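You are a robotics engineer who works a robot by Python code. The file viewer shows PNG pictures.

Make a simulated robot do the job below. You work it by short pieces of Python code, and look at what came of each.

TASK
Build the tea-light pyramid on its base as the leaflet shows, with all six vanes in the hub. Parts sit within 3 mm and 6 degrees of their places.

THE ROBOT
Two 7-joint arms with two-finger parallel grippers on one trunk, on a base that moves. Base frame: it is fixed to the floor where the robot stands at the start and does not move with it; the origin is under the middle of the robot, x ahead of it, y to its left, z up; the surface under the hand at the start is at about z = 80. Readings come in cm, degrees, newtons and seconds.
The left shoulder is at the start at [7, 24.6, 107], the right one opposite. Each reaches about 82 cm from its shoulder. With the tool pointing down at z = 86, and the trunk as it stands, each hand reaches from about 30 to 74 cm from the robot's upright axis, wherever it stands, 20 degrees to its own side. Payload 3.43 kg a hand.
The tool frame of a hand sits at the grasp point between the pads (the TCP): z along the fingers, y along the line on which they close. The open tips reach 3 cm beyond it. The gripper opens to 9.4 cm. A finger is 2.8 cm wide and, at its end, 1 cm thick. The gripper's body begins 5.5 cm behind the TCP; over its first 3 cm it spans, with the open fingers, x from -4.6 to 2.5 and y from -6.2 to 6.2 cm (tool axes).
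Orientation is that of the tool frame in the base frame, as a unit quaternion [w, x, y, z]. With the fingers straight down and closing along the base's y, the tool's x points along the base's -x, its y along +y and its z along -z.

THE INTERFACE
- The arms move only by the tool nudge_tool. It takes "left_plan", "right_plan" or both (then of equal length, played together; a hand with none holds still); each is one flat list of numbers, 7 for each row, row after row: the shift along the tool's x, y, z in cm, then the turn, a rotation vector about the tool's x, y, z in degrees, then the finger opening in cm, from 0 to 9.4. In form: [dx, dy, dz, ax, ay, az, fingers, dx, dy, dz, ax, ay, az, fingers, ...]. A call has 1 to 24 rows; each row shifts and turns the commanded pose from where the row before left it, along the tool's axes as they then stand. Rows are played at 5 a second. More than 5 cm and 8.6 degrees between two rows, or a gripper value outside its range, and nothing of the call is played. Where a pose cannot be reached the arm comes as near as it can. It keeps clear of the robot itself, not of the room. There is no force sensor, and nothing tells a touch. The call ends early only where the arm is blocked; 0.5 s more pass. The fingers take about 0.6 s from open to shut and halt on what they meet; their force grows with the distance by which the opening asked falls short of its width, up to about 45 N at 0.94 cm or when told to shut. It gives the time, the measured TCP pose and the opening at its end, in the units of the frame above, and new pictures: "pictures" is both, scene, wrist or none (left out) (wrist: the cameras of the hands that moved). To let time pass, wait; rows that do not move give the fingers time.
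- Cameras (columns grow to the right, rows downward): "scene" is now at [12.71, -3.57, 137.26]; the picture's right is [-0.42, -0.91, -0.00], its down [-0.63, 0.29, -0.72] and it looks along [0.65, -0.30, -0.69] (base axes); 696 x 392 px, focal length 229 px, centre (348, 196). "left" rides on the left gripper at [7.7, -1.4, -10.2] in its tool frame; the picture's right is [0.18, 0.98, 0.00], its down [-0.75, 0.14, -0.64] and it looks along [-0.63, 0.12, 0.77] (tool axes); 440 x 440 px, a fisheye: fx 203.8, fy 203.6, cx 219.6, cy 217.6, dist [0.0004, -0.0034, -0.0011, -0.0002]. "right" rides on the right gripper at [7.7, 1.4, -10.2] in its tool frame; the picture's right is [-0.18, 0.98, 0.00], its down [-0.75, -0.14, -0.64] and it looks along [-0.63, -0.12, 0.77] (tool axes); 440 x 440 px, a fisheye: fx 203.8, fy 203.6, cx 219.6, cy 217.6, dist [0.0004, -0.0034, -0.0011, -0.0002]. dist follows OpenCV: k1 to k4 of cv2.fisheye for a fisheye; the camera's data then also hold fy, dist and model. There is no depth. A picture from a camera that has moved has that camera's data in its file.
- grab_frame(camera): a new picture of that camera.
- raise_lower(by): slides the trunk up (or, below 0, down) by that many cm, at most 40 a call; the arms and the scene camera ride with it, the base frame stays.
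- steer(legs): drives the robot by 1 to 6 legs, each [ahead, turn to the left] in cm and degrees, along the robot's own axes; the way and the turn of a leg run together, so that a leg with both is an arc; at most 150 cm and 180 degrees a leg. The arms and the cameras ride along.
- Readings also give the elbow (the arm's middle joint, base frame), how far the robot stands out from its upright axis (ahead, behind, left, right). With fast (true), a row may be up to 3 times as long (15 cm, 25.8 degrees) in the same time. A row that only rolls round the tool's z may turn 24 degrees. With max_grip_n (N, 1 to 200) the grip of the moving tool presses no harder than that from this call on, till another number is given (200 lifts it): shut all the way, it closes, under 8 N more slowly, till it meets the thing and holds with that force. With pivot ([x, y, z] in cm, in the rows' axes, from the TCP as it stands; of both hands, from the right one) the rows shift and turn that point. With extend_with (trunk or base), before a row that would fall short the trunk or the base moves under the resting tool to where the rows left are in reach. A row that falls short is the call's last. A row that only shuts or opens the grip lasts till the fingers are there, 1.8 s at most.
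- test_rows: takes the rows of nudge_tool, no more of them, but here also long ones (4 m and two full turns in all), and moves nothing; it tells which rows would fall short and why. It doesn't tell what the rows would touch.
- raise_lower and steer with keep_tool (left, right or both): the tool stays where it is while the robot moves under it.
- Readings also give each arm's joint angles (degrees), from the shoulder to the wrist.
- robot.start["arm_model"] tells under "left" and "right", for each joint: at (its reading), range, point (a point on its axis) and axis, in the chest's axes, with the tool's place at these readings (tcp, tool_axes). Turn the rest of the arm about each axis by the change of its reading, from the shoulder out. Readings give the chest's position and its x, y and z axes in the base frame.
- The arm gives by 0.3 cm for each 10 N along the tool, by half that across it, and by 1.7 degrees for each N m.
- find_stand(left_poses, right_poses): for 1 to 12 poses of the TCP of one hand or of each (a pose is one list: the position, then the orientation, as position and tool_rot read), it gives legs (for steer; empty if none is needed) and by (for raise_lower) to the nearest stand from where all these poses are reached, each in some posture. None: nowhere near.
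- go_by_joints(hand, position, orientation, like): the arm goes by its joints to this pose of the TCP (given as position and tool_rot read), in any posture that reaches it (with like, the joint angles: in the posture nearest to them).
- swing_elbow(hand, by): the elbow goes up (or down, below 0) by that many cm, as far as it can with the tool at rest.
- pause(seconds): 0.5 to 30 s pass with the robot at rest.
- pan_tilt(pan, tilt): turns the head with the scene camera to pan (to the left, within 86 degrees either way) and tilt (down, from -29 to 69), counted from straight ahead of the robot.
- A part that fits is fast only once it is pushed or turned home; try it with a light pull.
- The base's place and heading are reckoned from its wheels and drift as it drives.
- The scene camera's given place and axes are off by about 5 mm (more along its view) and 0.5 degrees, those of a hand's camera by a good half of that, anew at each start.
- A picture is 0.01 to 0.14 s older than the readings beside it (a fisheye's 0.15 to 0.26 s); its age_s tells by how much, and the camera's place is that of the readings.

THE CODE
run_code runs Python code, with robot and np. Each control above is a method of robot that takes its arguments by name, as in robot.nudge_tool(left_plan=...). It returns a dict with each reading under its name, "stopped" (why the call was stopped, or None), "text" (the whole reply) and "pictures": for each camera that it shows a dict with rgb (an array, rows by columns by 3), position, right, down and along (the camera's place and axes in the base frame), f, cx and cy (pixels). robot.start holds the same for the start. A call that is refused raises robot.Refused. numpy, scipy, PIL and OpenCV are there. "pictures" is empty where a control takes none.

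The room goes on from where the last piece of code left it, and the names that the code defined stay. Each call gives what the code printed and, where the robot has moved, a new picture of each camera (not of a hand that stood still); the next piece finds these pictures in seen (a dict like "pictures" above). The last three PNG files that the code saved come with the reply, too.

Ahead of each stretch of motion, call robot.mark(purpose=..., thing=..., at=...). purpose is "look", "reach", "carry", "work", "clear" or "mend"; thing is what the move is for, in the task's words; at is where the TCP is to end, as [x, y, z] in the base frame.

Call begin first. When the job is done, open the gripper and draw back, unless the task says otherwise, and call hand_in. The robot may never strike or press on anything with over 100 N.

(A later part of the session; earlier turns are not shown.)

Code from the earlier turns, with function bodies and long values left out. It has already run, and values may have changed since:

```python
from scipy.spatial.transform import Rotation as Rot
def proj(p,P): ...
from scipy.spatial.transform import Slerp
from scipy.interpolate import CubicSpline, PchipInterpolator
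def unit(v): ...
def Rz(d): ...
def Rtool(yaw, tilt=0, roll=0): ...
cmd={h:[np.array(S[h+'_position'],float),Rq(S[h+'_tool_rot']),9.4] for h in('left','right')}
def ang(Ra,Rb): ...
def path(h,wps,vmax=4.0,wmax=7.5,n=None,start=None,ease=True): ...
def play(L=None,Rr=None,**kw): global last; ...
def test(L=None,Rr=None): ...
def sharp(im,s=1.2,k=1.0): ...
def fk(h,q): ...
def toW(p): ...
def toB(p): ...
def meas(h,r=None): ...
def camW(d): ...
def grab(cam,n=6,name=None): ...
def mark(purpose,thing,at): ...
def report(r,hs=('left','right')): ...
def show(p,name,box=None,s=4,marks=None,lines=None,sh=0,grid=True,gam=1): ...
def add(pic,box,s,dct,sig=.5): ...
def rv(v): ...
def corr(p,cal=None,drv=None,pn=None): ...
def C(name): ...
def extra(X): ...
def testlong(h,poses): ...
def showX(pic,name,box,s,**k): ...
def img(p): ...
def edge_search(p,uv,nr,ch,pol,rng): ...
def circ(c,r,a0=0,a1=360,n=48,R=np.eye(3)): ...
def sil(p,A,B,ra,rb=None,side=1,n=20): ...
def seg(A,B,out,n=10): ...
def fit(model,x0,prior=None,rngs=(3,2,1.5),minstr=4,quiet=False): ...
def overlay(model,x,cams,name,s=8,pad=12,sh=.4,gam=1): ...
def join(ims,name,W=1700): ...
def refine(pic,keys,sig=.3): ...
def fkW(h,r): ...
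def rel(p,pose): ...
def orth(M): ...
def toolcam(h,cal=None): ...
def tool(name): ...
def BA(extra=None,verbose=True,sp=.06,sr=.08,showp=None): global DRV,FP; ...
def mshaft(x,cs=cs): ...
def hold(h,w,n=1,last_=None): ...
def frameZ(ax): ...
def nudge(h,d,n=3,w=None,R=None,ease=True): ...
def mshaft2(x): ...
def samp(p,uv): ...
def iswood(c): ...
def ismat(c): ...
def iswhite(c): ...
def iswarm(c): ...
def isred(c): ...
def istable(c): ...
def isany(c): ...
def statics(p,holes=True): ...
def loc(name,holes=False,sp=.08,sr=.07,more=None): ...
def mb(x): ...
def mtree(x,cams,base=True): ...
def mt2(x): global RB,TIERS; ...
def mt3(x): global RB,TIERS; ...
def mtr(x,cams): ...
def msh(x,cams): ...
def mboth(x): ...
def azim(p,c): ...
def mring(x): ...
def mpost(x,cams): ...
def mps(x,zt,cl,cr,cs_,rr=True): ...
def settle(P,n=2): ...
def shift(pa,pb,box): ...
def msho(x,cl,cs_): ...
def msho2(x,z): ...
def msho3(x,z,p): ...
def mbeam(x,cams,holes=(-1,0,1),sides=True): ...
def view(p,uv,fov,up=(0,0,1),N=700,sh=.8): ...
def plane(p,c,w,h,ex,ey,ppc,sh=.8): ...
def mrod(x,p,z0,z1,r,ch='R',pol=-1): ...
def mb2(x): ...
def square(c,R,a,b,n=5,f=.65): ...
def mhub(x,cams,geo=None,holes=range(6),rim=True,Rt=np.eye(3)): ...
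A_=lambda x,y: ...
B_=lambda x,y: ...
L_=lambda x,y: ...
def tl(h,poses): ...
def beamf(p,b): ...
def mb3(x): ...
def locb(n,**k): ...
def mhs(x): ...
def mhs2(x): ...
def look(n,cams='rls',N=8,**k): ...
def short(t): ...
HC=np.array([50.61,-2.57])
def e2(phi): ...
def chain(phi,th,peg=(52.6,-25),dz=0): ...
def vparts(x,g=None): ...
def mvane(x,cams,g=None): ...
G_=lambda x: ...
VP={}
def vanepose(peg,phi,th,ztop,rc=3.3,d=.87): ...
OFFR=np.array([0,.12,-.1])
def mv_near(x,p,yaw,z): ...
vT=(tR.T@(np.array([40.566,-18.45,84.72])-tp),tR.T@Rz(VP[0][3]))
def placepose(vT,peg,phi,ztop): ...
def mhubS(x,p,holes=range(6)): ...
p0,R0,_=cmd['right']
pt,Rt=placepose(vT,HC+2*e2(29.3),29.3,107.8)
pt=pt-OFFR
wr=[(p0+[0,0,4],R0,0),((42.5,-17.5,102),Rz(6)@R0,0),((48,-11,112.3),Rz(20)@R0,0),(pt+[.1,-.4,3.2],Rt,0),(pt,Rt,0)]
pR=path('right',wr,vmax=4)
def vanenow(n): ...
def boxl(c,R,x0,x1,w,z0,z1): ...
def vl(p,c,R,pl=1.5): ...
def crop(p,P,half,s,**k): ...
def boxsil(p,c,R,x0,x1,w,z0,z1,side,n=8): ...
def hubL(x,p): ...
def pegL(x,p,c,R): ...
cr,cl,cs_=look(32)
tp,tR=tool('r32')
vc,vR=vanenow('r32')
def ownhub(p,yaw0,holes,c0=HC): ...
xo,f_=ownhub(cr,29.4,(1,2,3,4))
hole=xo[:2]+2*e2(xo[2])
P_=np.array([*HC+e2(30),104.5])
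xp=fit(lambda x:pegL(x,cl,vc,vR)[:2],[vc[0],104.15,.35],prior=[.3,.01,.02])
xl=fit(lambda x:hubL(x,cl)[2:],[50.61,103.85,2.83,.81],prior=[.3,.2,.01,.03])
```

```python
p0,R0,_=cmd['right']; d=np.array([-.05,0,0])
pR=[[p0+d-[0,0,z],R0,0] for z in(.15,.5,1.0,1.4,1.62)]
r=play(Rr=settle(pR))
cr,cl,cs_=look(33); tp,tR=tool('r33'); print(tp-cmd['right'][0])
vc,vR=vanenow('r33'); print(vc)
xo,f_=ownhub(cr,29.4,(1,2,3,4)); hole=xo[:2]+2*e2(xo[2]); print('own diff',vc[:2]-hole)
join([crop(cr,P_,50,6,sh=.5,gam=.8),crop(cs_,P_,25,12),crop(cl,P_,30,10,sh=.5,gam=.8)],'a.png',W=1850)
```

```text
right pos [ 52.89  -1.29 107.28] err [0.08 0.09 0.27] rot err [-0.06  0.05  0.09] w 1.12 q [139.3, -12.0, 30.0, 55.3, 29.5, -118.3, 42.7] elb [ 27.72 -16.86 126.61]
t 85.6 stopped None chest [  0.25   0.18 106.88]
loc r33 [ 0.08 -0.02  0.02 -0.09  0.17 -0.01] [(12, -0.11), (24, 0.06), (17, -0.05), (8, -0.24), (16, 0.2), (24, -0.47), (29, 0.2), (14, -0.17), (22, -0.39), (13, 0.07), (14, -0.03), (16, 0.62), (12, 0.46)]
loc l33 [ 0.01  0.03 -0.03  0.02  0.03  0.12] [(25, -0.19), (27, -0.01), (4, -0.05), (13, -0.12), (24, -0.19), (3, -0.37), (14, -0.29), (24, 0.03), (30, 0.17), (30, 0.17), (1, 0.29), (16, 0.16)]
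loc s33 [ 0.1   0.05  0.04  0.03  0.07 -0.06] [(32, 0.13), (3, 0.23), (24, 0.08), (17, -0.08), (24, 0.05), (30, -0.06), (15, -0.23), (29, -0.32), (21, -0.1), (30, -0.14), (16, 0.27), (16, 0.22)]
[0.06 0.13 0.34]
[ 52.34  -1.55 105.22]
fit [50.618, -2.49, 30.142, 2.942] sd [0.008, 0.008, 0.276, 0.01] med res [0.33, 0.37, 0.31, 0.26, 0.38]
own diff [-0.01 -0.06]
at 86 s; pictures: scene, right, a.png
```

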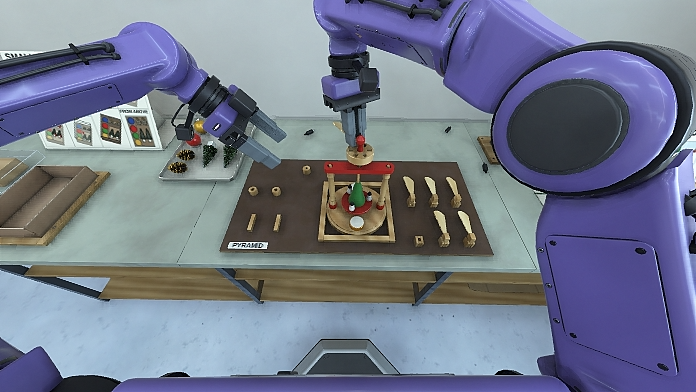

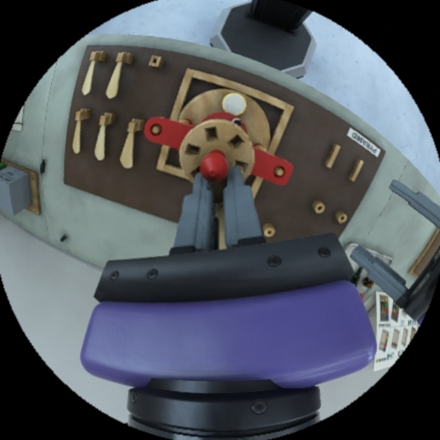

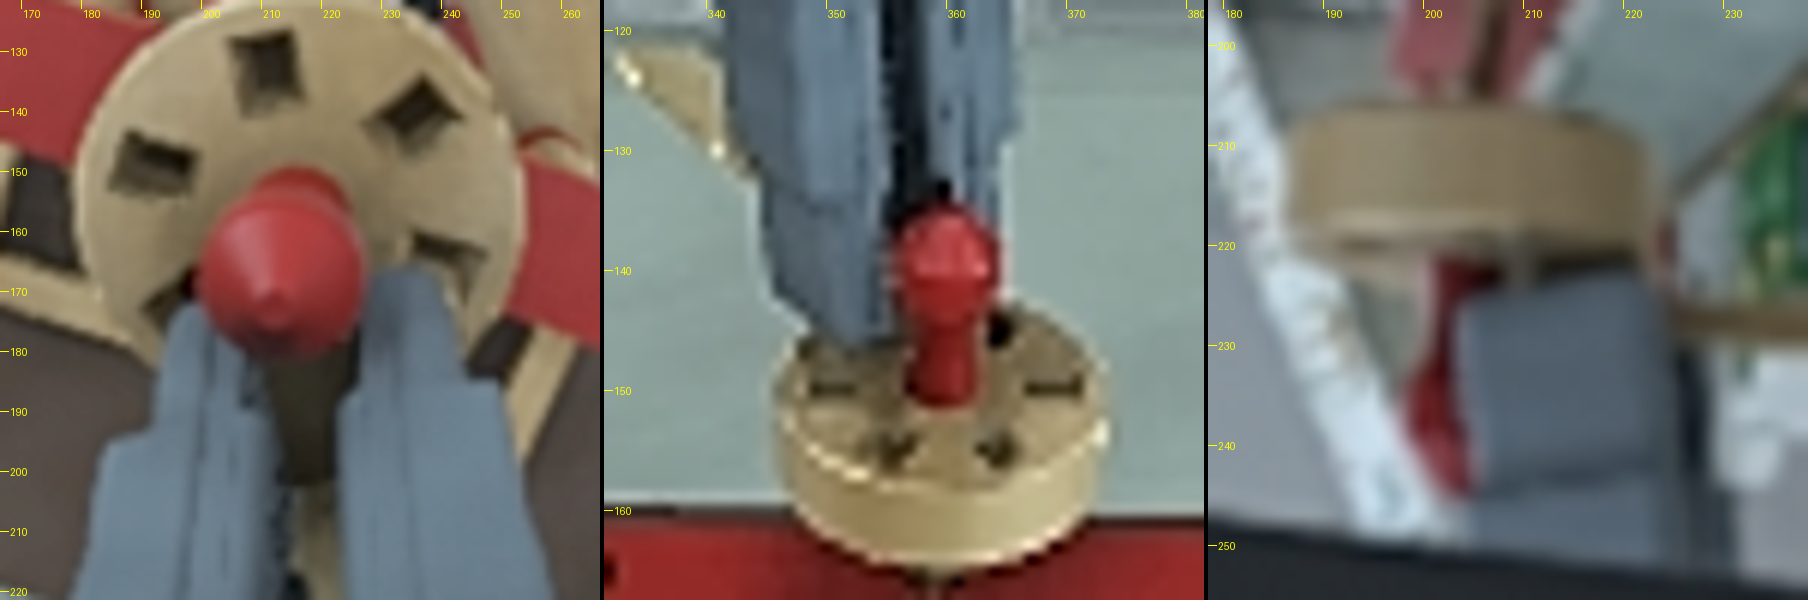

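```python
p0,R0,_=cmd['right']; p1=p0+[0,0,.28]
mark('clear','first vane',p1+[0,0,4.5])
r=play(Rr=[[p1,R0,0],[p1,R0,2.0]])
pv,Rv=vanepose(VP[3][:2],VP[3][3],30,84.7); g=pv-np.array([0,.15,.05]); print(pv)
wr=[(p1+[0,0,4.3],R0,2.2),((53.5,-11,111),Rtool(12,-18),2.4),(g+[0,-.5,13],Rtool(1,-28),2.5),(g+[0,0,2],Rv,2.5),(g,Rv,2.4)]
pR=path('right',wr,vmax=4); print(np.array([q[0] for q in pR])); test(Rr=pR)
```

```text
right pos [ 52.94  -1.28 107.26] err [ 0.13  0.1  -0.03] rot err [-0.06  0.05  0.09] w 2.03 q [139.3, -12.1, 30.0, 55.1, 29.5, -118.4, 42.7] elb [ 27.72 -16.86 126.61]
t 86.3 stopped None chest [  0.28   0.18 106.87]
[ 54.67 -18.47  87.09]
[[ 52.81  -1.38 110.23]
 [ 52.84  -1.91 111.57]
 [ 53.09  -5.78 111.4 ]
 [ 53.43 -10.3  111.08]
 [ 53.77 -13.27 109.99]
 [ 54.19 -16.14 107.13]
 [ 54.54 -18.33 103.41]
 [ 54.67 -19.12  99.8 ]
 [ 54.67 -18.97  96.26]
 [ 54.67 -18.73  92.47]
 [ 54.67 -18.62  88.71]
 [ 54.67 -18.62  87.04]]
every row is in reach
at 86 s; pictures: scene, right
```

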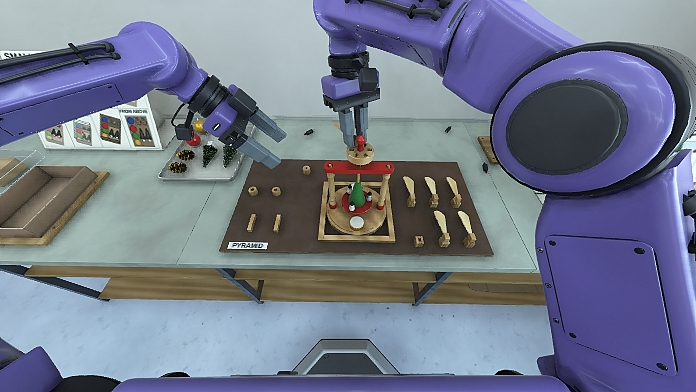

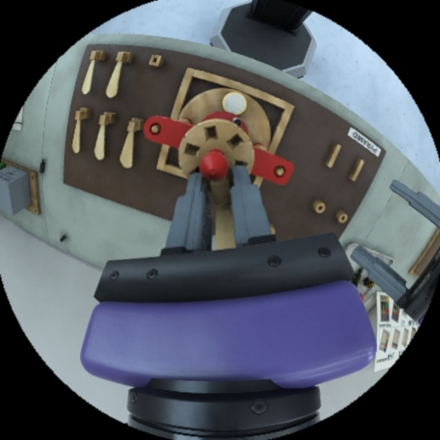

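```python
mark('reach','second vane',g)
r=play(Rr=settle(pR))
cr,cl,cs_=look(34); tp,tR=tool('r34'); print(tp-cmd['right'][0])
f_=lambda x:mv_near(x,cr,VP[3][3],84.7)[:4]
x=fit(f_,VP[3][:2],prior=[.2,.2],rngs=(2.5,1.5,1.2)); overlay(lambda x:mv_near(x,cr,VP[3][3],84.7),x,[cr],'b.png',s=9,pad=20,gam=.7)
want=vanepose(x[:2],VP[3][3],30,84.7)[0]-tp; print('want',want)
P_=np.array([*HC+3*e2(30),104.5])
join([crop(cs_,P_,35,12),crop(cl,P_,45,10,sh=.5,gam=.8)],'a.png',W=1850)
```

```text
right pos [ 55.11 -18.48  86.88] err [ 0.44  0.13 -0.16] rot err [ 0.04  0.14 -0.21] w 2.43 q [116.8, 2.9, 14.8, 58.5, 25.2, -108.9, 47.2] elb [ 34.82 -24.8  117.42]
t 89.5 stopped None chest [  0.31   0.16 106.95]
loc r34 [0.22 0.07 0.05 0.1  0.19 0.04] [(3, 0.11), (27, 0.29), (14, 0.13), (19, -0.22), (3, -0.1), (11, -0.6), (16, -0.02), (5, -0.73)]
loc l34 [-0.04 -0.01 -0.12  0.03 -0.17  0.09] [(29, -0.2), (36, 0.11), (5, -0.03), (14, -0.12), (24, -0.06), (3, -0.28), (6, -0.48), (24, -0.03), (30, 0.19), (30, 0.19), (5, 0.73), (16, 0.15)]
loc s34 [ 0.07  0.07 -0.04  0.    0.02 -0.04] [(34, 0.06), (4, 0.06), (24, 0.13), (18, -0.17), (24, 0.07), (30, 0.05), (9, -0.22), (29, -0.22), (21, -0.15), (30, -0.06), (16, 0.29), (16, 0.47)]
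[ 0.35  0.13 -0.15]
fit [53.043, -18.647] sd [0.009, 0.013] med res [0.15, 0.13, 0.23, 0.48]
want [-0.33 -0.17  0.2 ]
at 89 s; pictures: scene, right, b.png, a.png
```

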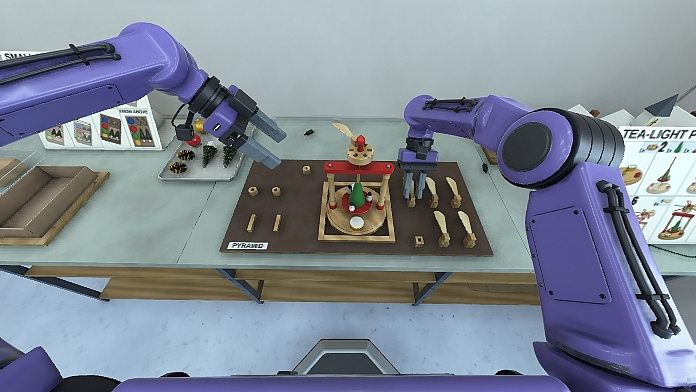

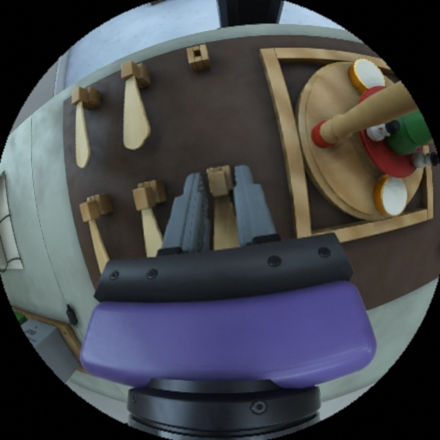

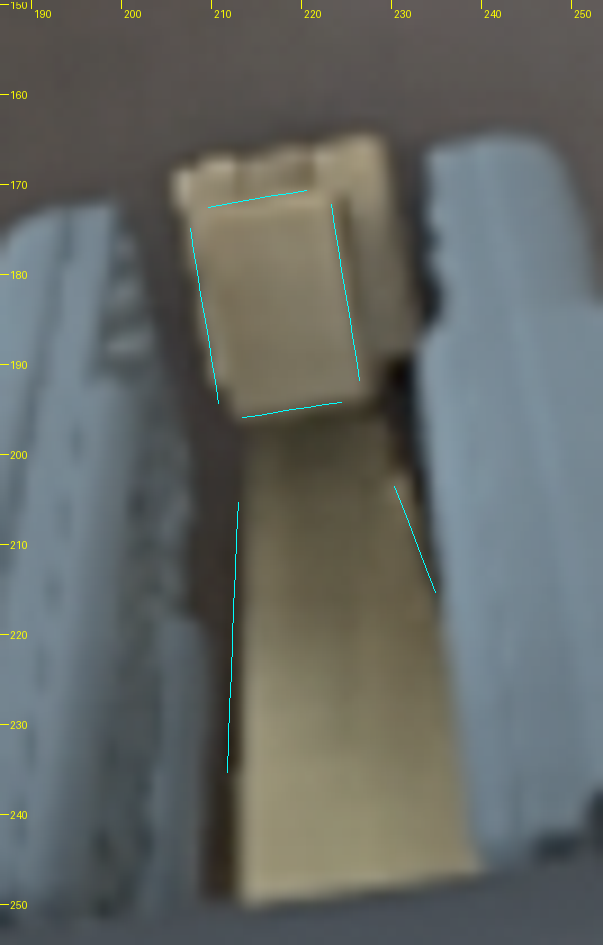

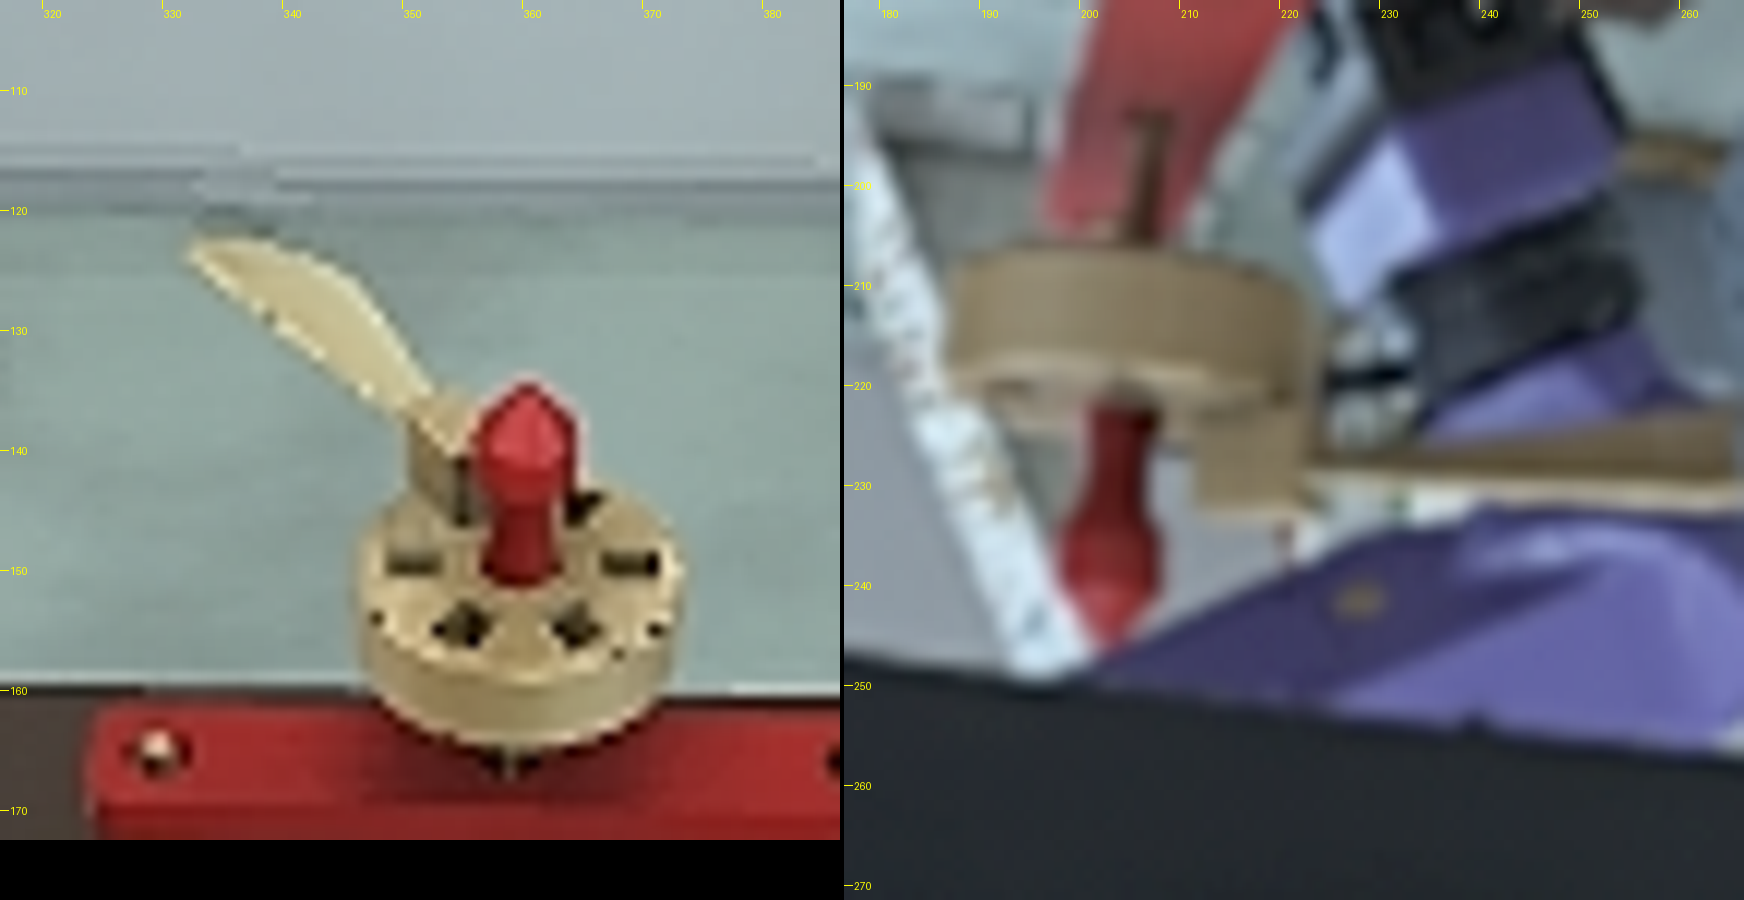

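```python
pR=nudge('right',[-.33,-.13,.2],2,w=2.0); pR+=hold('right',0,1,pR[-1])
r=play(Rr=settle(pR,1),max_grip_n=28)
cr,=look(35,'r'); tp,tR=tool('r35'); print(tp-cmd['right'][0],'want',vanepose([53.04,-18.6],VP[3][3],30,84.7)[0]-tp)
def inhand(n,i,zt=84.7):
    "vane pose in the tool frame from the block's root-end edge; centred sideways by the fingers"
    p=C(n); tp,tR=tool(n); yaw=np.degrees(np.arctan2(-tR[0,1],tR[1,1])); R=Rz(yaw)
    c0=np.array([*VP[i][:2],zt]); c0=c0-tR[:,1]*((c0-tp)@tR[:,1])
    m=lambda x:[(p,seg(c0+R@[x[0]-.52,-.4,0],c0+R@[x[0]-.52,.2,0],R@[-1,0,0],7),'R',0)]
    x=fit(m,[0.],prior=[.2],rngs=(2.5,1.5,1.2)); c=c0+R@[x[0],0,0]
    show(p,'b.png',(185,150,255,225),10,sh=.5,gam=.7,lines=vl(p,c,R)[1:2])
    return tR.T@(c-tp),tR.T@R
vT=inhand('r35',3); print(vT[0], 'pad corner in vane frame',vT[1].T@(np.array([-1.33,0,3])-vT[0]))
```

```text
right pos [ 54.67 -18.55  87.15] err [ 0.33  0.19 -0.09] rot err [-0.04  0.1  -0.05] w 1.12 q [117.7, 4.1, 16.2, 60.5, 23.3, -108.1, 47.7] elb [ 34.53 -25.5  117.88]
t 91.4 stopped None chest [  0.25   0.21 106.93]
loc r35 [0.17 0.02 0.04 0.1  0.13 0.05] [(8, 0.14), (28, 0.33), (15, 0.09), (19, -0.2), (5, -0.16), (12, -0.62), (15, -0.04), (5, -0.72)]
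[ 0.26  0.18 -0.07] want [ 0.08 -0.05 -0.08]
fit [0.098] sd [0.013] med res [0.08]
[ 0.03 -0.    2.88] pad corner in vane frame [ 1.12  0.   -0.79]
at 91 s; pictures: scene, right, b.png
```

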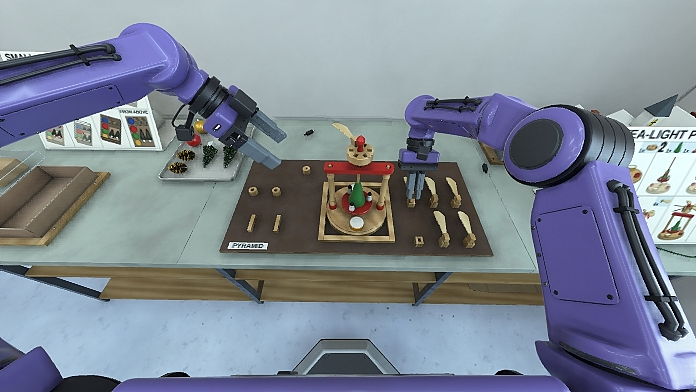

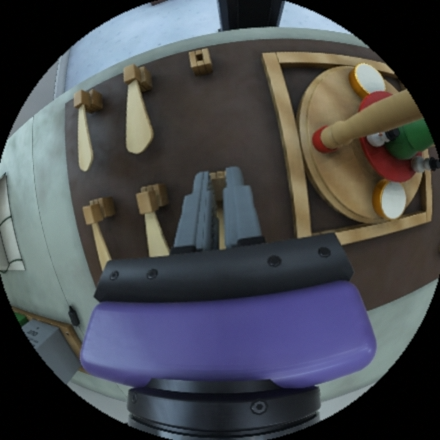

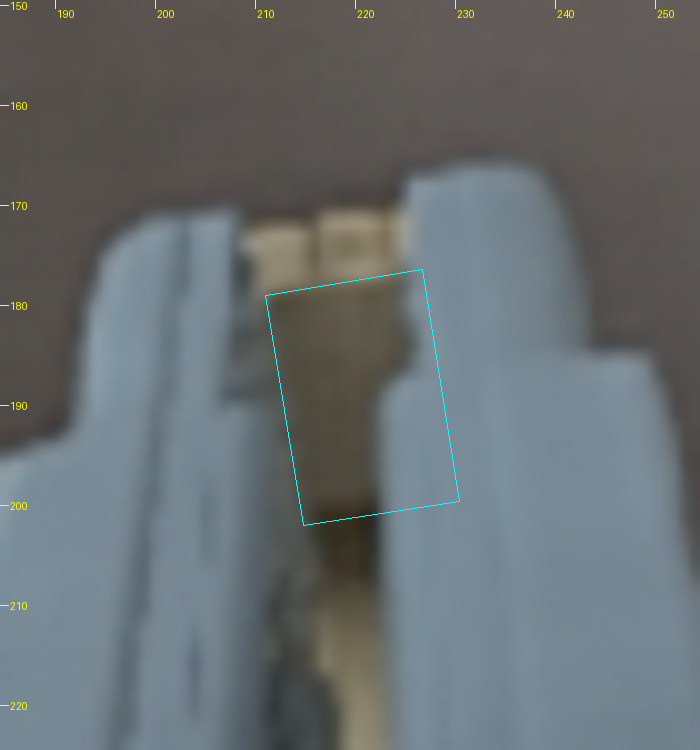

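```python
from scipy.spatial import cKDTree
def boxpts(x0,x1,y0,y1,z0,z1,st=.4):
    g=np.array(np.meshgrid(*[np.linspace(a,b,max(2,int((b-a)/st)+1)) for a,b in((x0,x1),(y0,y1),(z0,z1))])).reshape(3,-1).T
    m=np.isclose(g,[x0,y0,z0]).any(1)|np.isclose(g,[x1,y1,z1]).any(1); return g[m]
def cylpts(c,r,z0,z1,st=.4):
    return np.array([[c[0]+rr*np.cos(t),c[1]+rr*np.sin(t),z] for z in np.linspace(z0,z1,max(2,int((z1-z0)/st)+1)) for rr in ([r] if z0<z<z1 else np.linspace(0,r,int(r/st)+2)) for t in np.linspace(0,6.28,max(4,int(6.28*rr/st)))])
BLADE=np.array([[1.25+s,t*(.54+.223*min(s,6.4))*(1 if s<6.5 else .6),-.77+.46*t*(.54+.223*min(s,6.4))] for s in np.linspace(0,7.4,20) for t in np.linspace(-1,1,9)])
VPTS=np.vstack([boxpts(-.52,1.25,-.6,.6,-1.4,0,.2),boxpts(-.34,.34,-.34,.34,-2.8,-1.4,.3),BLADE])
def grippts(w,fine=.25):
    P=[]
    for s in(1,-1):
        a,b=sorted((s*w/2,s*(w/2+1.0))); P.append(boxpts(-1.35,1.35,a,b,.6,3,fine)); a,b=sorted((s*w/2,s*(w/2+2))); P.append(boxpts(-1.6,1.6,a,b,-5.5,.6,.5))
    P.append(boxpts(-4.6,2.5,-6.2,6.2,-11,-5.5,1)); P.append(boxpts(5.5,11.5,-1.2,4,-14.5,-8,1)); P.append(cylpts((0,0),5,-24,-11,1.5)); return np.vstack(P)
PYR=np.vstack([cylpts((50.6,4.09),.9,83,98),cylpts((50.6,-9.11),.9,83,98),boxpts(49.3,51.9,-10.4,5.2,97.9,99.1),cylpts(HC,2.83,101.9,103.8,.3),cylpts(HC,.55,103.8,105.4,.2),cylpts(HC,.85,105.5,106.9,.2),cylpts(HC,.4,106.9,107.5,.2),cylpts(HC,4.2,85,89.3),cylpts(HC,1.5,89,94)])
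DONE=[30]; LEFT=[1,2,4,5]
def obst():
    P=[PYR]+[np.r_[HC+2*e2(f),105.2]+VPTS@Rz(f).T for f in DONE]+[np.r_[VP[i][:2],84.7]+VPTS for i in LEFT]
    lp,lR,lw=cmd['left']; P.append(lp+grippts(lw,.6)@lR.T); return cKDTree(np.vstack(P))
def clear(poses,vT=None,start=None):
    T=obst(); pr=[start or cmd['right']]+poses; out=[]
    for i in range(len(poses)):
        dm=[99,99]
        for t in(.5,1):
            p=pr[i][0]*(1-t)+pr[i+1][0]*t; R=pr[i][1]@Rot.from_rotvec(Rot.from_matrix(pr[i][1].T@pr[i+1][1]).as_rotvec()*t).as_matrix()
            dm[0]=min(dm[0],T.query(p+grippts(1.2 if vT else pr[i+1][2])@R.T)[0].min())
            if vT: dm[1]=min(dm[1],T.query(p+(vT[0]+VPTS@vT[1].T)@R.T)[0].min())
        out.append(dm)
    out=np.array(out); print('hand',out[:,0].round(1).tolist())
    if vT: print('vane',out[:,1].round(1).tolist())
def pathf(h,wps,vmax=4,wmax=11,start=None,lead=(.5,),tail=(.7,.35)):
    "smooth path for fast rows: gentle start and end"
    p,R,w=start or cmd[h]; Ps=[np.array(p)]+[np.array(q[0],float) for q in wps]; Rs=[R]+[q[1] for q in wps]; Ws=[w]+[q[2] for q in wps]
    d=[max(np.linalg.norm(Ps[i+1]-Ps[i])/vmax,ang(Rs[i],Rs[i+1])/wmax,1e-3) for i in range(len(wps))]; s=np.r_[0,np.cumsum(d)]
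    fp=PchipInterpolator(s,np.array(Ps)); fr=Slerp(s,Rot.from_matrix(np.array(Rs)))
    st=np.r_[lead,np.ones(max(1,int(np.ceil(s[-1]-sum(lead)-sum(tail))))),tail]; ts=np.minimum(np.cumsum(st)/st.sum()*s[-1],s[-1])
    return [[np.array(fp(t)),fr(t).as_matrix(),float(np.interp(t,s,Ws))] for t in ts]
p0,R0,_=cmd['right']; phi=209.5
pt,Rt=placepose(vT,HC+2*e2(phi),phi,107.5); pt=pt-np.array([0,.13,.05]); print(pt)
wr=[(p0+[0,0,3.5],R0,0),((52.5,-20,102),Rz(55)@R0,0),((48.5,-16,110.5),Rz(125)@R0,0),((46.6,-8.5,113.2),Rz(185)@R0,0),(pt+[-.3,-.3,2.6],Rt,0),(pt,Rt,0)]
pR=pathf('right',wr,wmax=12.5); print(len(pR)); clear(pR,vT); test(Rr=pR)
```

```text
[ 47.58  -4.41 109.92]
20
hand [3.8, 3.1, 3.0, 3.6, 3.8, 4.7, 5.9, 7.5, 8.6, 7.9, 6.9, 6.8, 7.5, 8.2, 7.2, 6.0, 4.5, 3.5, 2.3, 0.8]
vane [2.4, 3.4, 6.2, 7.4, 5.6, 4.3, 3.8, 3.6, 3.8, 5.0, 5.4, 6.1, 6.9, 7.8, 6.9, 5.6, 3.7, 1.7, 1.1, 0.7]
every row is in reach
at 91 s; pictures: scene
```

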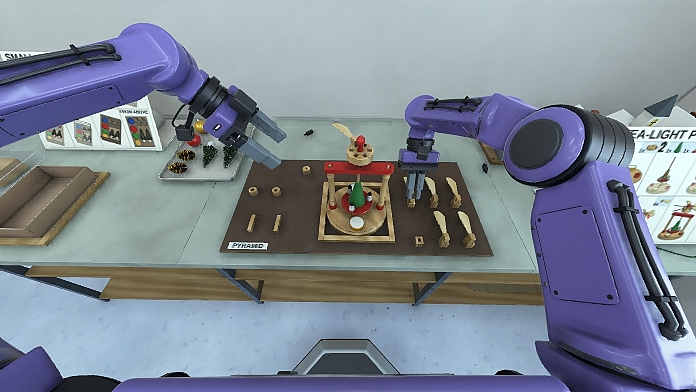

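```python
pt=pt+np.r_[e2(phi)*.1,0]
wr=[(p0+[0,0,3.5],R0,0),((52.5,-20,102),Rz(55)@R0,0),((48.5,-16,110.5),Rz(125)@R0,0),((46.6,-8.5,113.2),Rz(185)@R0,0),(pt+[-.3,-.3,2.6],Rt,0),(pt,Rt,0)]
pR=pathf('right',wr,wmax=12.5)
mark('carry','second vane',pt)
r=play(Rr=settle(pR),fast=True)
cr,cl,cs_=look(36); tp,tR=tool('r36'); print(tp-cmd['right'][0])
vc,vR=vanenow('r36'); print(vc,np.degrees(Rot.from_matrix(vR@Rz(phi).T).as_rotvec()))
def views(P_,name='a.png',lines=True):
    ims=[crop(cr,P_,50,6,sh=.5,gam=.8),crop(cs_,P_,25,12),crop(cl,P_,30,10,sh=.5,gam=.8)]
    if lines: ims+=[crop(cr,P_,50,6,sh=.5,gam=.8,lines=vl(cr,vc,vR,1.35)),crop(cs_,P_,25,12,lines=vl(cs_,vc,vR,1.35)),crop(cl,P_,30,10,sh=.5,gam=.8,lines=vl(cl,vc,vR,1.35))]
    join(ims,name,W=1850)
views(np.array([*HC+e2(phi),104.8]))
```

```text
right pos [ 47.62  -4.41 109.78] err [ 0.13  0.05 -0.14] rot err [-0.21 -0.08 -0.23] w 1.11 q [120.6, 39.2, 90.5, 111.8, -54.3, -93.7, -105.0] elb [ 28.88 -40.03 119.29]
t 95.9 stopped None chest [  0.28   0.21 106.9 ]
loc r36 [ 0.17 -0.02  0.08  0.07 -0.04  0.04] [(14, 0.24), (4, 0.02), (15, 0.04), (19, -0.1), (18, 0.11), (7, -0.28), (25, -0.13), (27, -0.31), (30, 0.01), (15, 0.09), (12, 0.1), (16, 0.73), (16, 0.75)]
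loc l36 [-0.02 -0.04 -0.12  0.04 -0.12  0.12] [(28, -0.15), (36, 0.11), (2, 0.08), (13, -0.1), (24, -0.1), (3, -0.31), (13, -0.3), (24, -0.03), (30, 0.11), (30, 0.17), (15, 0.1)]
loc s36 [ 0.07  0.05 -0.04 -0.01  0.02 -0.01] [(35, 0.14), (3, 0.26), (24, 0.1), (17, -0.09), (24, 0.05), (30, -0.03), (15, -0.24), (29, -0.23), (14, 0.08), (24, 0.0), (16, 0.46)]
[0.21 0.07 0.02]
[ 49.    -3.67 107.48] [-0.06 -0.15 -0.18]
at 96 s; pictures: scene, right, a.png
```

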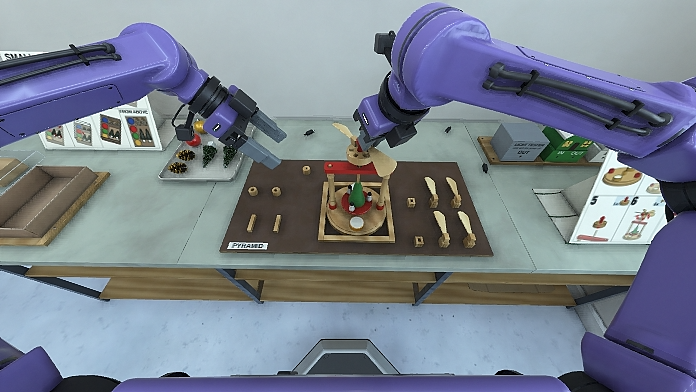

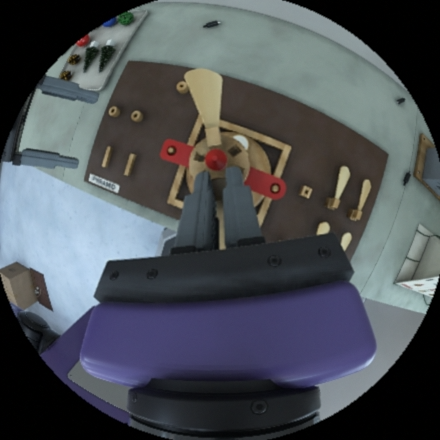

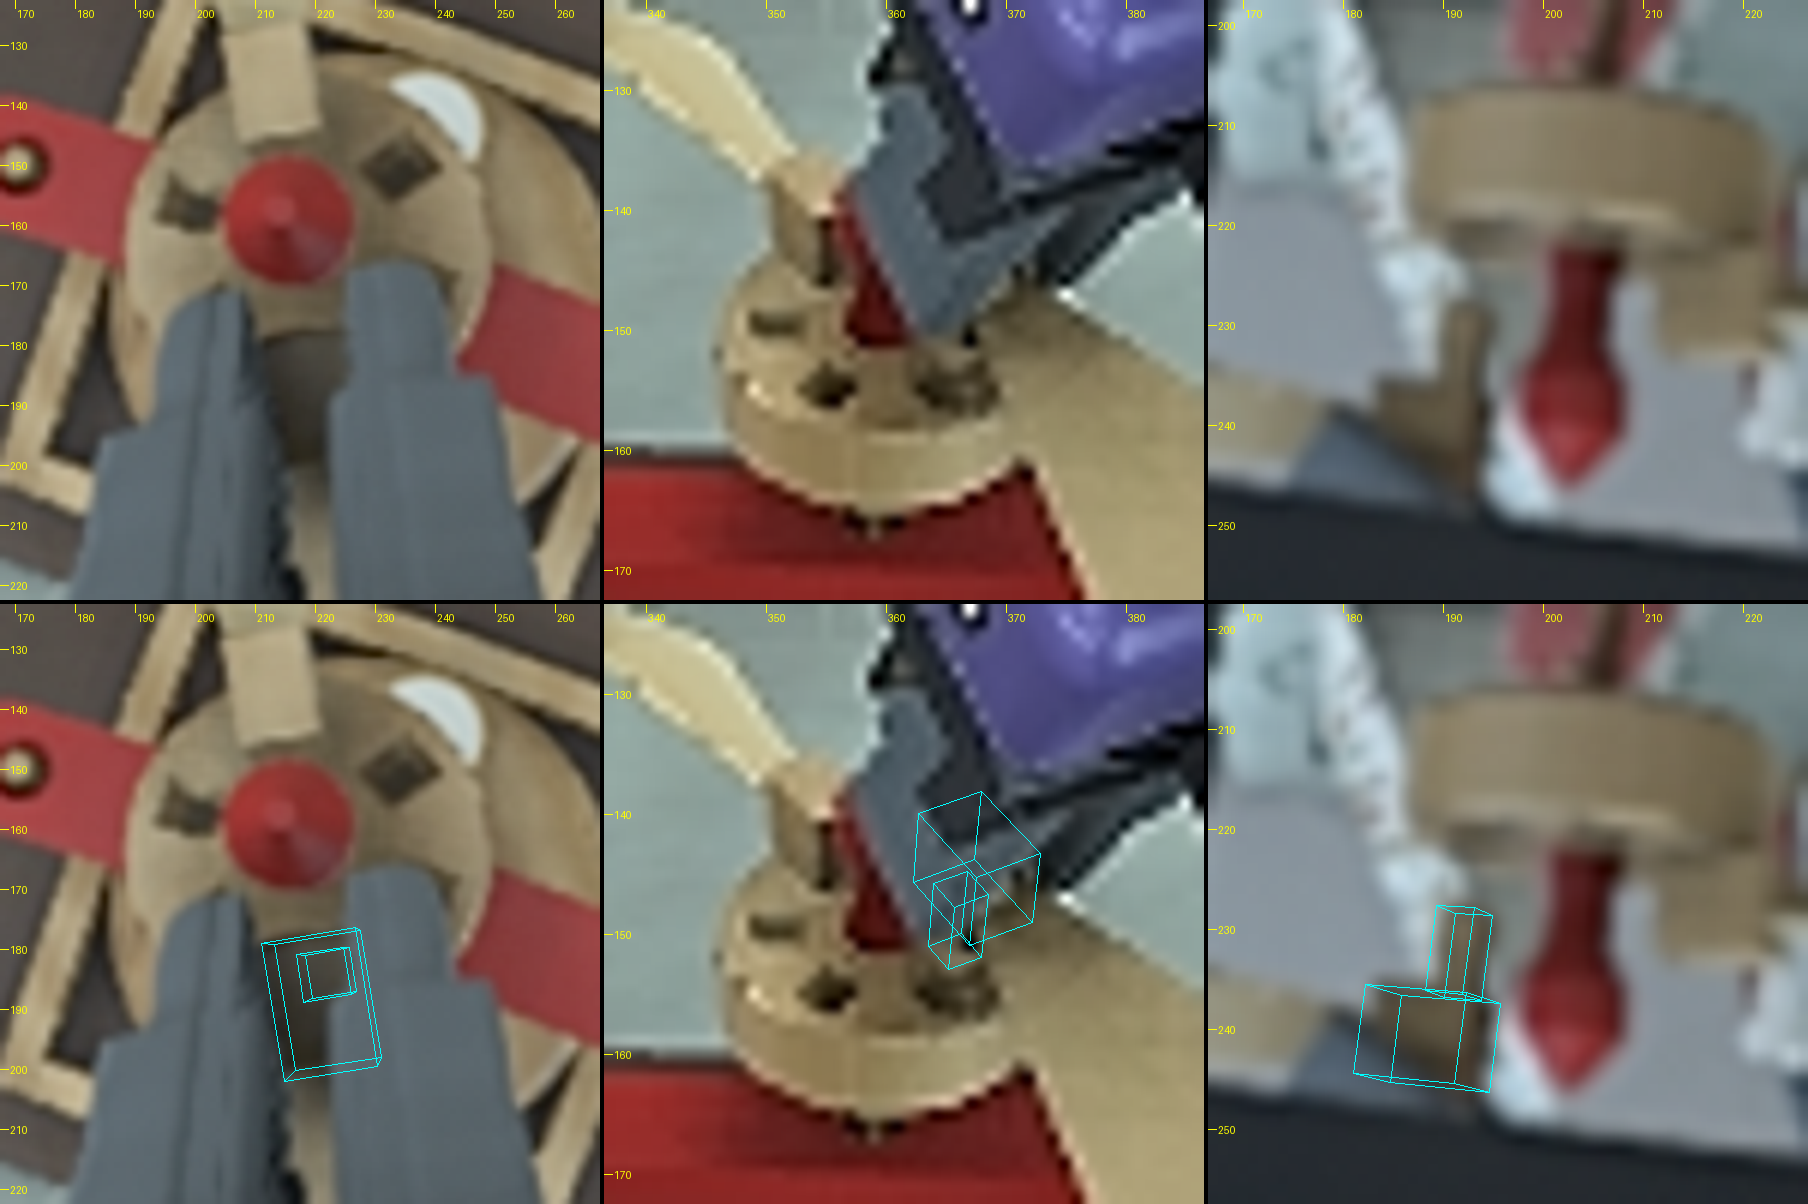

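```python
def rotor(x):
    Rt_=rv([x[3],x[4],0]); return np.array([x[0],x[1],x[5]]),Rt_
def mrot(x,own,holes,sceneholes=(),left=True,rims=((60,120),(240,300))):
    c,Rt_=rotor(x); out=[]
    for p,hs in((own,holes),(cs_,sceneholes)):
        for k in hs:
            R=Rt_@Rz(x[2]+60*k); out.append((p,square(c+R@[2,0,0],R,.42,.42),'R',1))
    out.append((own,circ(c+Rt_@[0,0,2.5],x[6],n=36,R=Rt_),'G',1))
    for a0,a1 in rims: out.append((own,circ(c-[0,0,.1],x[7],a0,a1,14,R=Rt_),'G',0))
    if left:
        a=azim(cl,c)
        out+=[(cl,circ(c-Rt_@[0,0,1.82],2.83,a+b0,a+b1,10,R=Rt_),'wood',-1) for b0,b1 in((-60,-20),(20,60))]
        out+=[(cl,sil(cl,c+Rt_@[0,0,2.2],c+Rt_@[0,0,2.7],x[6],side=s,n=5),'red',-1) for s in(1,-1)]
    return out
RX=np.array([50.66,-2.53,29.7,-1.2,2.2,103.8,.85,2.88])
def fitrot(holes,sceneholes=(),left=True,**k):
    f_=lambda x:mrot(x,cr,holes,sceneholes,left,**k)
    x=fit(f_,RX,prior=[.2,.2,3,2,2,.08,.03,.04]); overlay(f_,x,[cr]+([cl] if left else [])+([cs_] if sceneholes else []),'b.png',s=9); return x
def pegoff(x,k):
    c,Rt_=rotor(x); hole=c+Rt_@Rz(x[2]+60*k)@[2,0,0]; tip=vc+vR@[0,0,-2.72]
    yaw=np.degrees(np.arctan2(vR[1,0],vR[0,0])); dy=(x[2]+60*k-yaw+180)%360-180
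    print('hole',hole,'tip',tip,'move',hole-tip,'turn %.1f'%dy); return hole-tip,dy
x=fitrot((1,5),(1,2)); d,dy=pegoff(x,3); RX=x
xp=fit(lambda x:pegL(x,cl,vc,vR),[vc[0],104.8,.35],prior=[.3,.3,.02]); 
```

```text
fit [50.67, -2.591, 29.977, -1.303, 2.178, 103.82, 0.869, 2.905] sd [0.009, 0.006, 0.281, 0.238, 0.266, 0.013, 0.007, 0.008] med res [0.25, 0.1, 0.32, 0.13, 0.14, 0.16, 0.1, 0.08, 0.04, 0.66, 0.7]
hole [ 48.94  -3.59 103.91] tip [ 49.01  -3.68 104.76] move [-0.07  0.09 -0.85] turn 0.7
fit [49.074, 104.62, 0.311] sd [0.017, 0.027, 0.013] med res [0.17, 0.15, 0.04]
at 96 s; pictures: b.png
```

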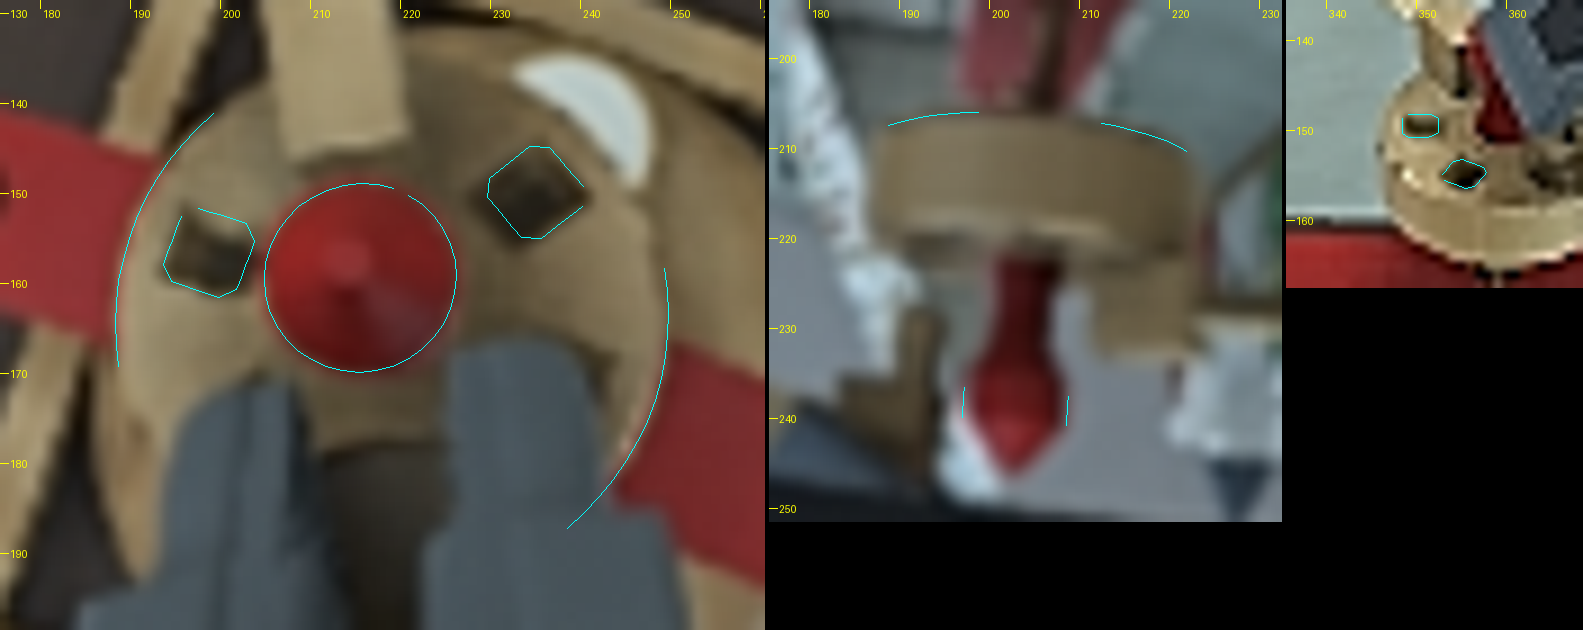

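```python
def adjusted(d,dyaw=0):
    p,R,w=cmd['right']; piv=p+R@vT[0]; return piv+Rz(dyaw)@(p-piv)+np.array(d,float),Rz(dyaw)@R
p1,R1=adjusted([-.09,.09,-.65],.6)
mark('work','second vane into the hub',p1-[0,0,1.5])
r=play(Rr=settle(path('right',[(p1,R1,0)],n=2)))
cr,cl,cs_=look(37); tp,tR=tool('r37'); print(tp-cmd['right'][0]); vc,vR=vanenow('r37')
x=fitrot((1,5),(1,)); d,dy=pegoff(x,3)
views(np.array([*HC+e2(phi),104.5]),lines=False)
```

```text
right pos [ 47.75  -4.35 109.25] err [ 0.34  0.03 -0.02] rot err [-0.15 -0.05 -0.22] w 1.11 q [119.0, 39.5, 91.6, 112.4, -55.3, -94.0, -105.1] elb [ 29.11 -40.37 118.66]
t 96.8 stopped None chest [  0.34   0.03 106.97]
loc r37 [ 0.13  0.01 -0.14  0.14  0.06 -0.  ] [(14, 0.16), (4, 0.01), (15, 0.04), (19, -0.14), (18, 0.1), (7, -0.16), (25, -0.13), (26, -0.37), (30, -0.01), (15, 0.1), (12, 0.02), (16, 0.61), (16, 0.63)]
loc l37 [-0.03 -0.03 -0.1   0.05 -0.15  0.1 ] [(28, -0.15), (35, 0.07), (4, -0.03), (13, -0.11), (24, -0.11), (3, -0.32), (14, -0.34), (24, -0.05), (30, 0.14), (30, 0.21), (15, 0.07)]
loc s37 [ 0.08  0.06 -0.03 -0.01  0.02 -0.01] [(33, 0.09), (3, 0.27), (24, 0.1), (17, -0.1), (24, 0.05), (30, 0.01), (15, -0.24), (29, -0.24), (13, 0.02), (24, -0.04), (16, 0.25)]
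[ 0.26  0.02 -0.01]
fit [50.659, -2.584, 29.76, -1.275, 2.26, 103.817, 0.869, 2.91] sd [0.01, 0.007, 0.328, 0.227, 0.272, 0.013, 0.006, 0.008] med res [0.44, 0.22, 0.25, 0.16, 0.14, 0.19, 0.1, 0.12, 0.53, 0.76]
hole [ 48.92  -3.58 103.91] tip [ 48.97  -3.63 104.07] move [-0.04  0.05 -0.16] turn -0.1
at 97 s; pictures: scene, right, b.png, a.png
```

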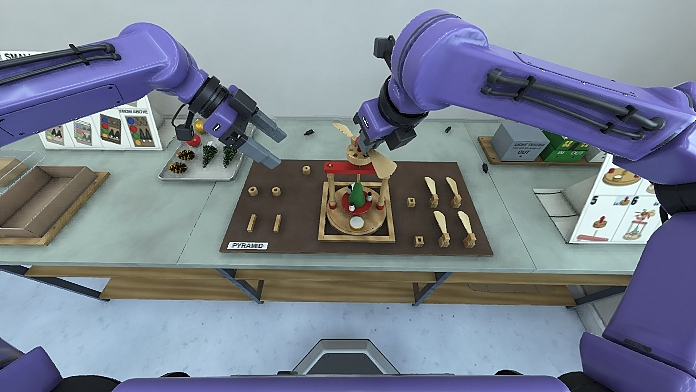

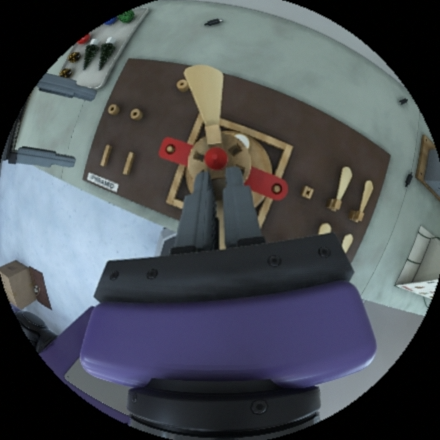

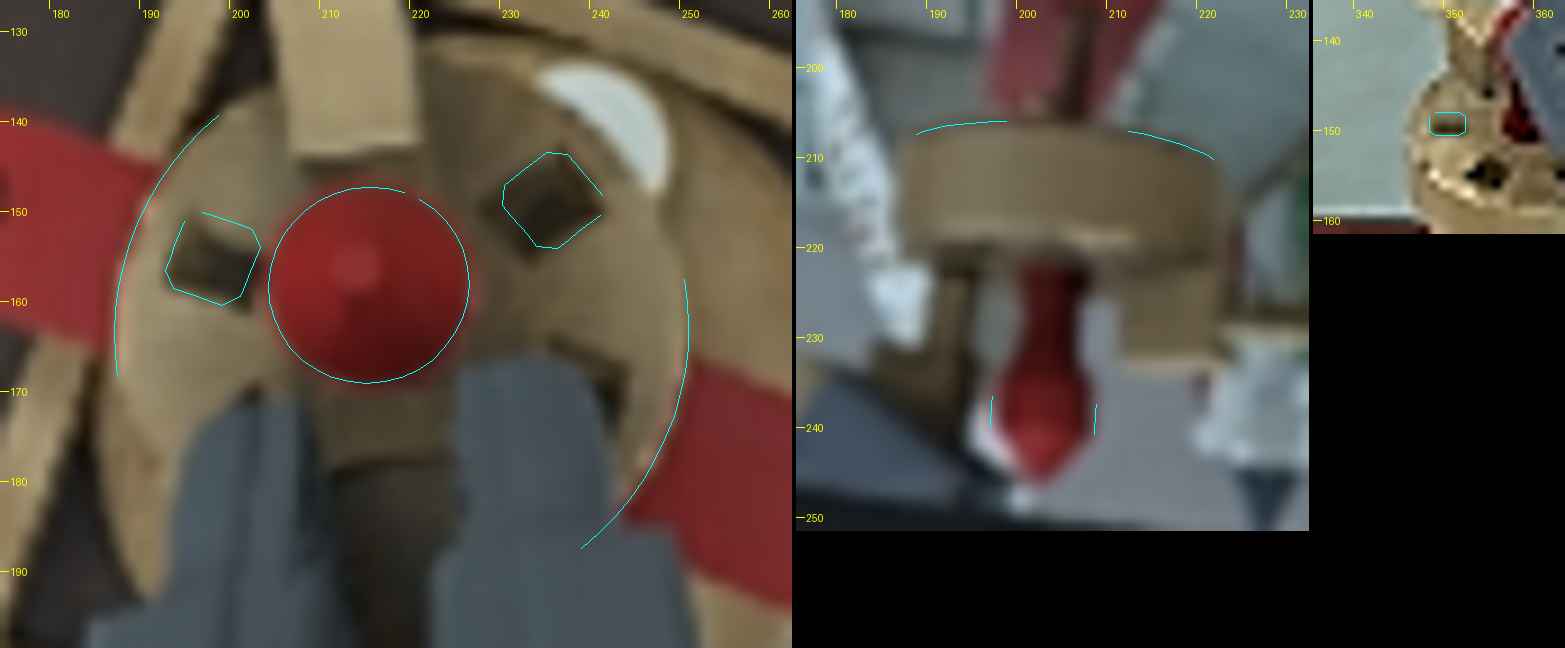

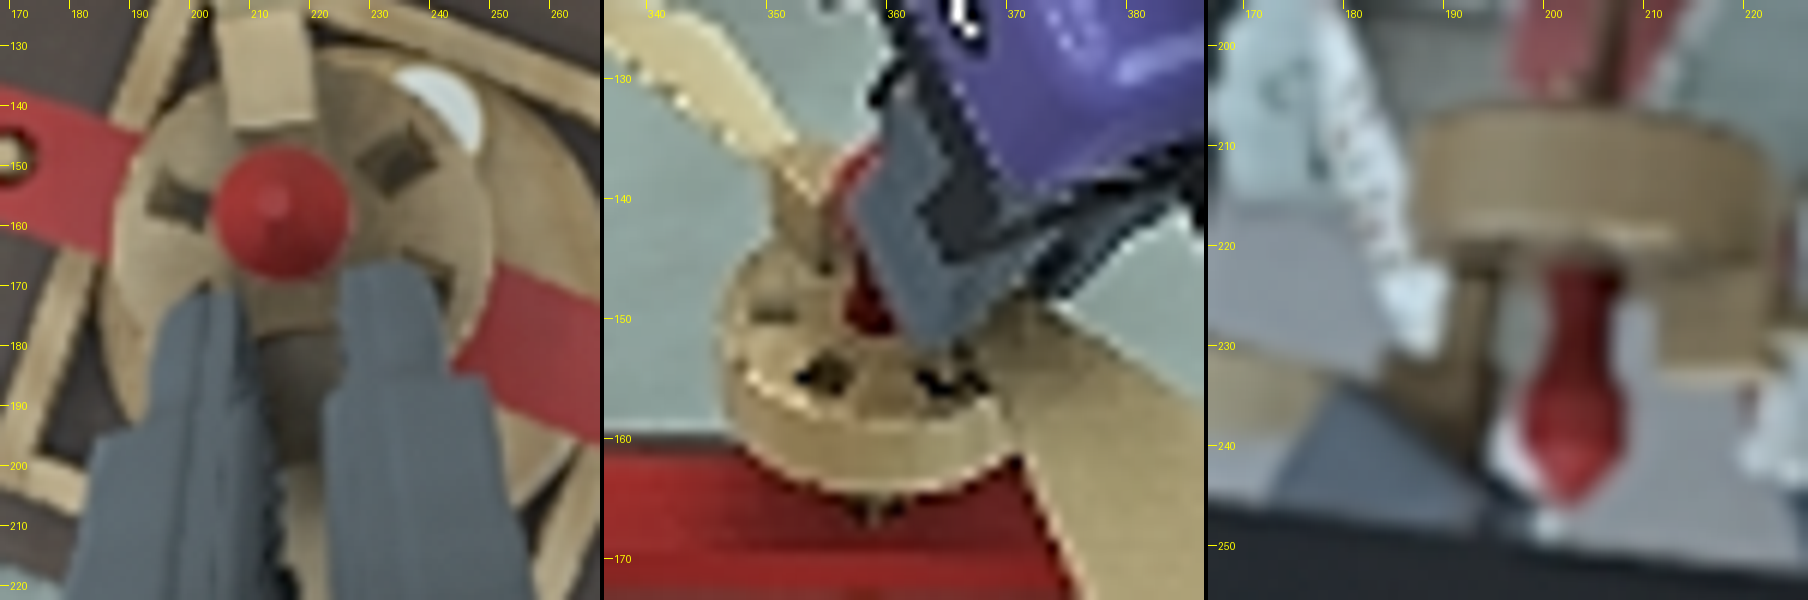

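```python
def push(dxy,depth):
    p0,R0,_=cmd['right']; d=np.r_[dxy[:2],0]
    return play(Rr=settle([[p0+d-[0,0,z],R0,0] for z in(.15,.5,1.0,depth-.2,depth)]))
r=push(np.array([-.06,.05]),1.65)
cr,cl,cs_=look(38); tp,tR=tool('r38'); print(tp-cmd['right'][0]); vc,vR=vanenow('r38'); print(vc)
x=fitrot((1,5),()); d,dy=pegoff(x,3)
views(np.array([*HC+e2(phi),104.5]),lines=False)
```

```text
right pos [ 47.47  -4.43 107.69] err [ 0.12 -0.09  0.07] rot err [ 0.   -0.38 -0.22] w 1.11 q [117.8, 40.0, 90.5, 114.4, -58.0, -92.0, -104.5] elb [ 28.84 -40.41 118.34]
t 98.3 stopped None chest [  0.33   0.09 106.85]
loc r38 [ 0.26  0.   -0.05  0.07  0.01  0.02] [(9, 0.24), (4, 0.05), (16, -0.01), (19, -0.11), (18, 0.07), (7, -0.27), (26, -0.13), (25, -0.29), (30, -0.01), (15, 0.05), (13, 0.05), (16, 0.69), (14, 0.66)]
loc l38 [-0.01 -0.02 -0.1   0.04 -0.12  0.12] [(31, -0.26), (36, 0.1), (5, -0.04), (17, -0.11), (24, -0.09), (4, -0.45), (15, -0.34), (24, -0.02), (29, 0.14), (30, 0.18), (15, 0.07)]
loc s38 [ 0.09  0.05 -0.03  0.    0.03 -0.02] [(35, 0.09), (4, 0.05), (24, 0.1), (14, -0.11), (24, 0.05), (30, -0.01), (16, -0.21), (29, -0.24), (13, -0.16), (22, -0.07), (8, 0.72), (16, 0.25)]
[0.14 0.03 0.1 ]
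[ 48.79  -3.57 105.26]
fit [50.509, -2.631, 29.612, -0.715, -1.602, 103.842, 0.875, 2.9] sd [0.008, 0.006, 0.26, 0.472, 0.51, 0.022, 0.015, 0.008] med res [0.17, 0.1, 0.31, 0.25, 0.16, 0.08, 0.31, 0.14, -1.0]
hole [ 48.77  -3.62 103.81] tip [ 48.81  -3.56 102.54] move [-0.04 -0.06  1.26] turn -0.2
at 98 s; pictures: scene, right, b.png, a.png
```

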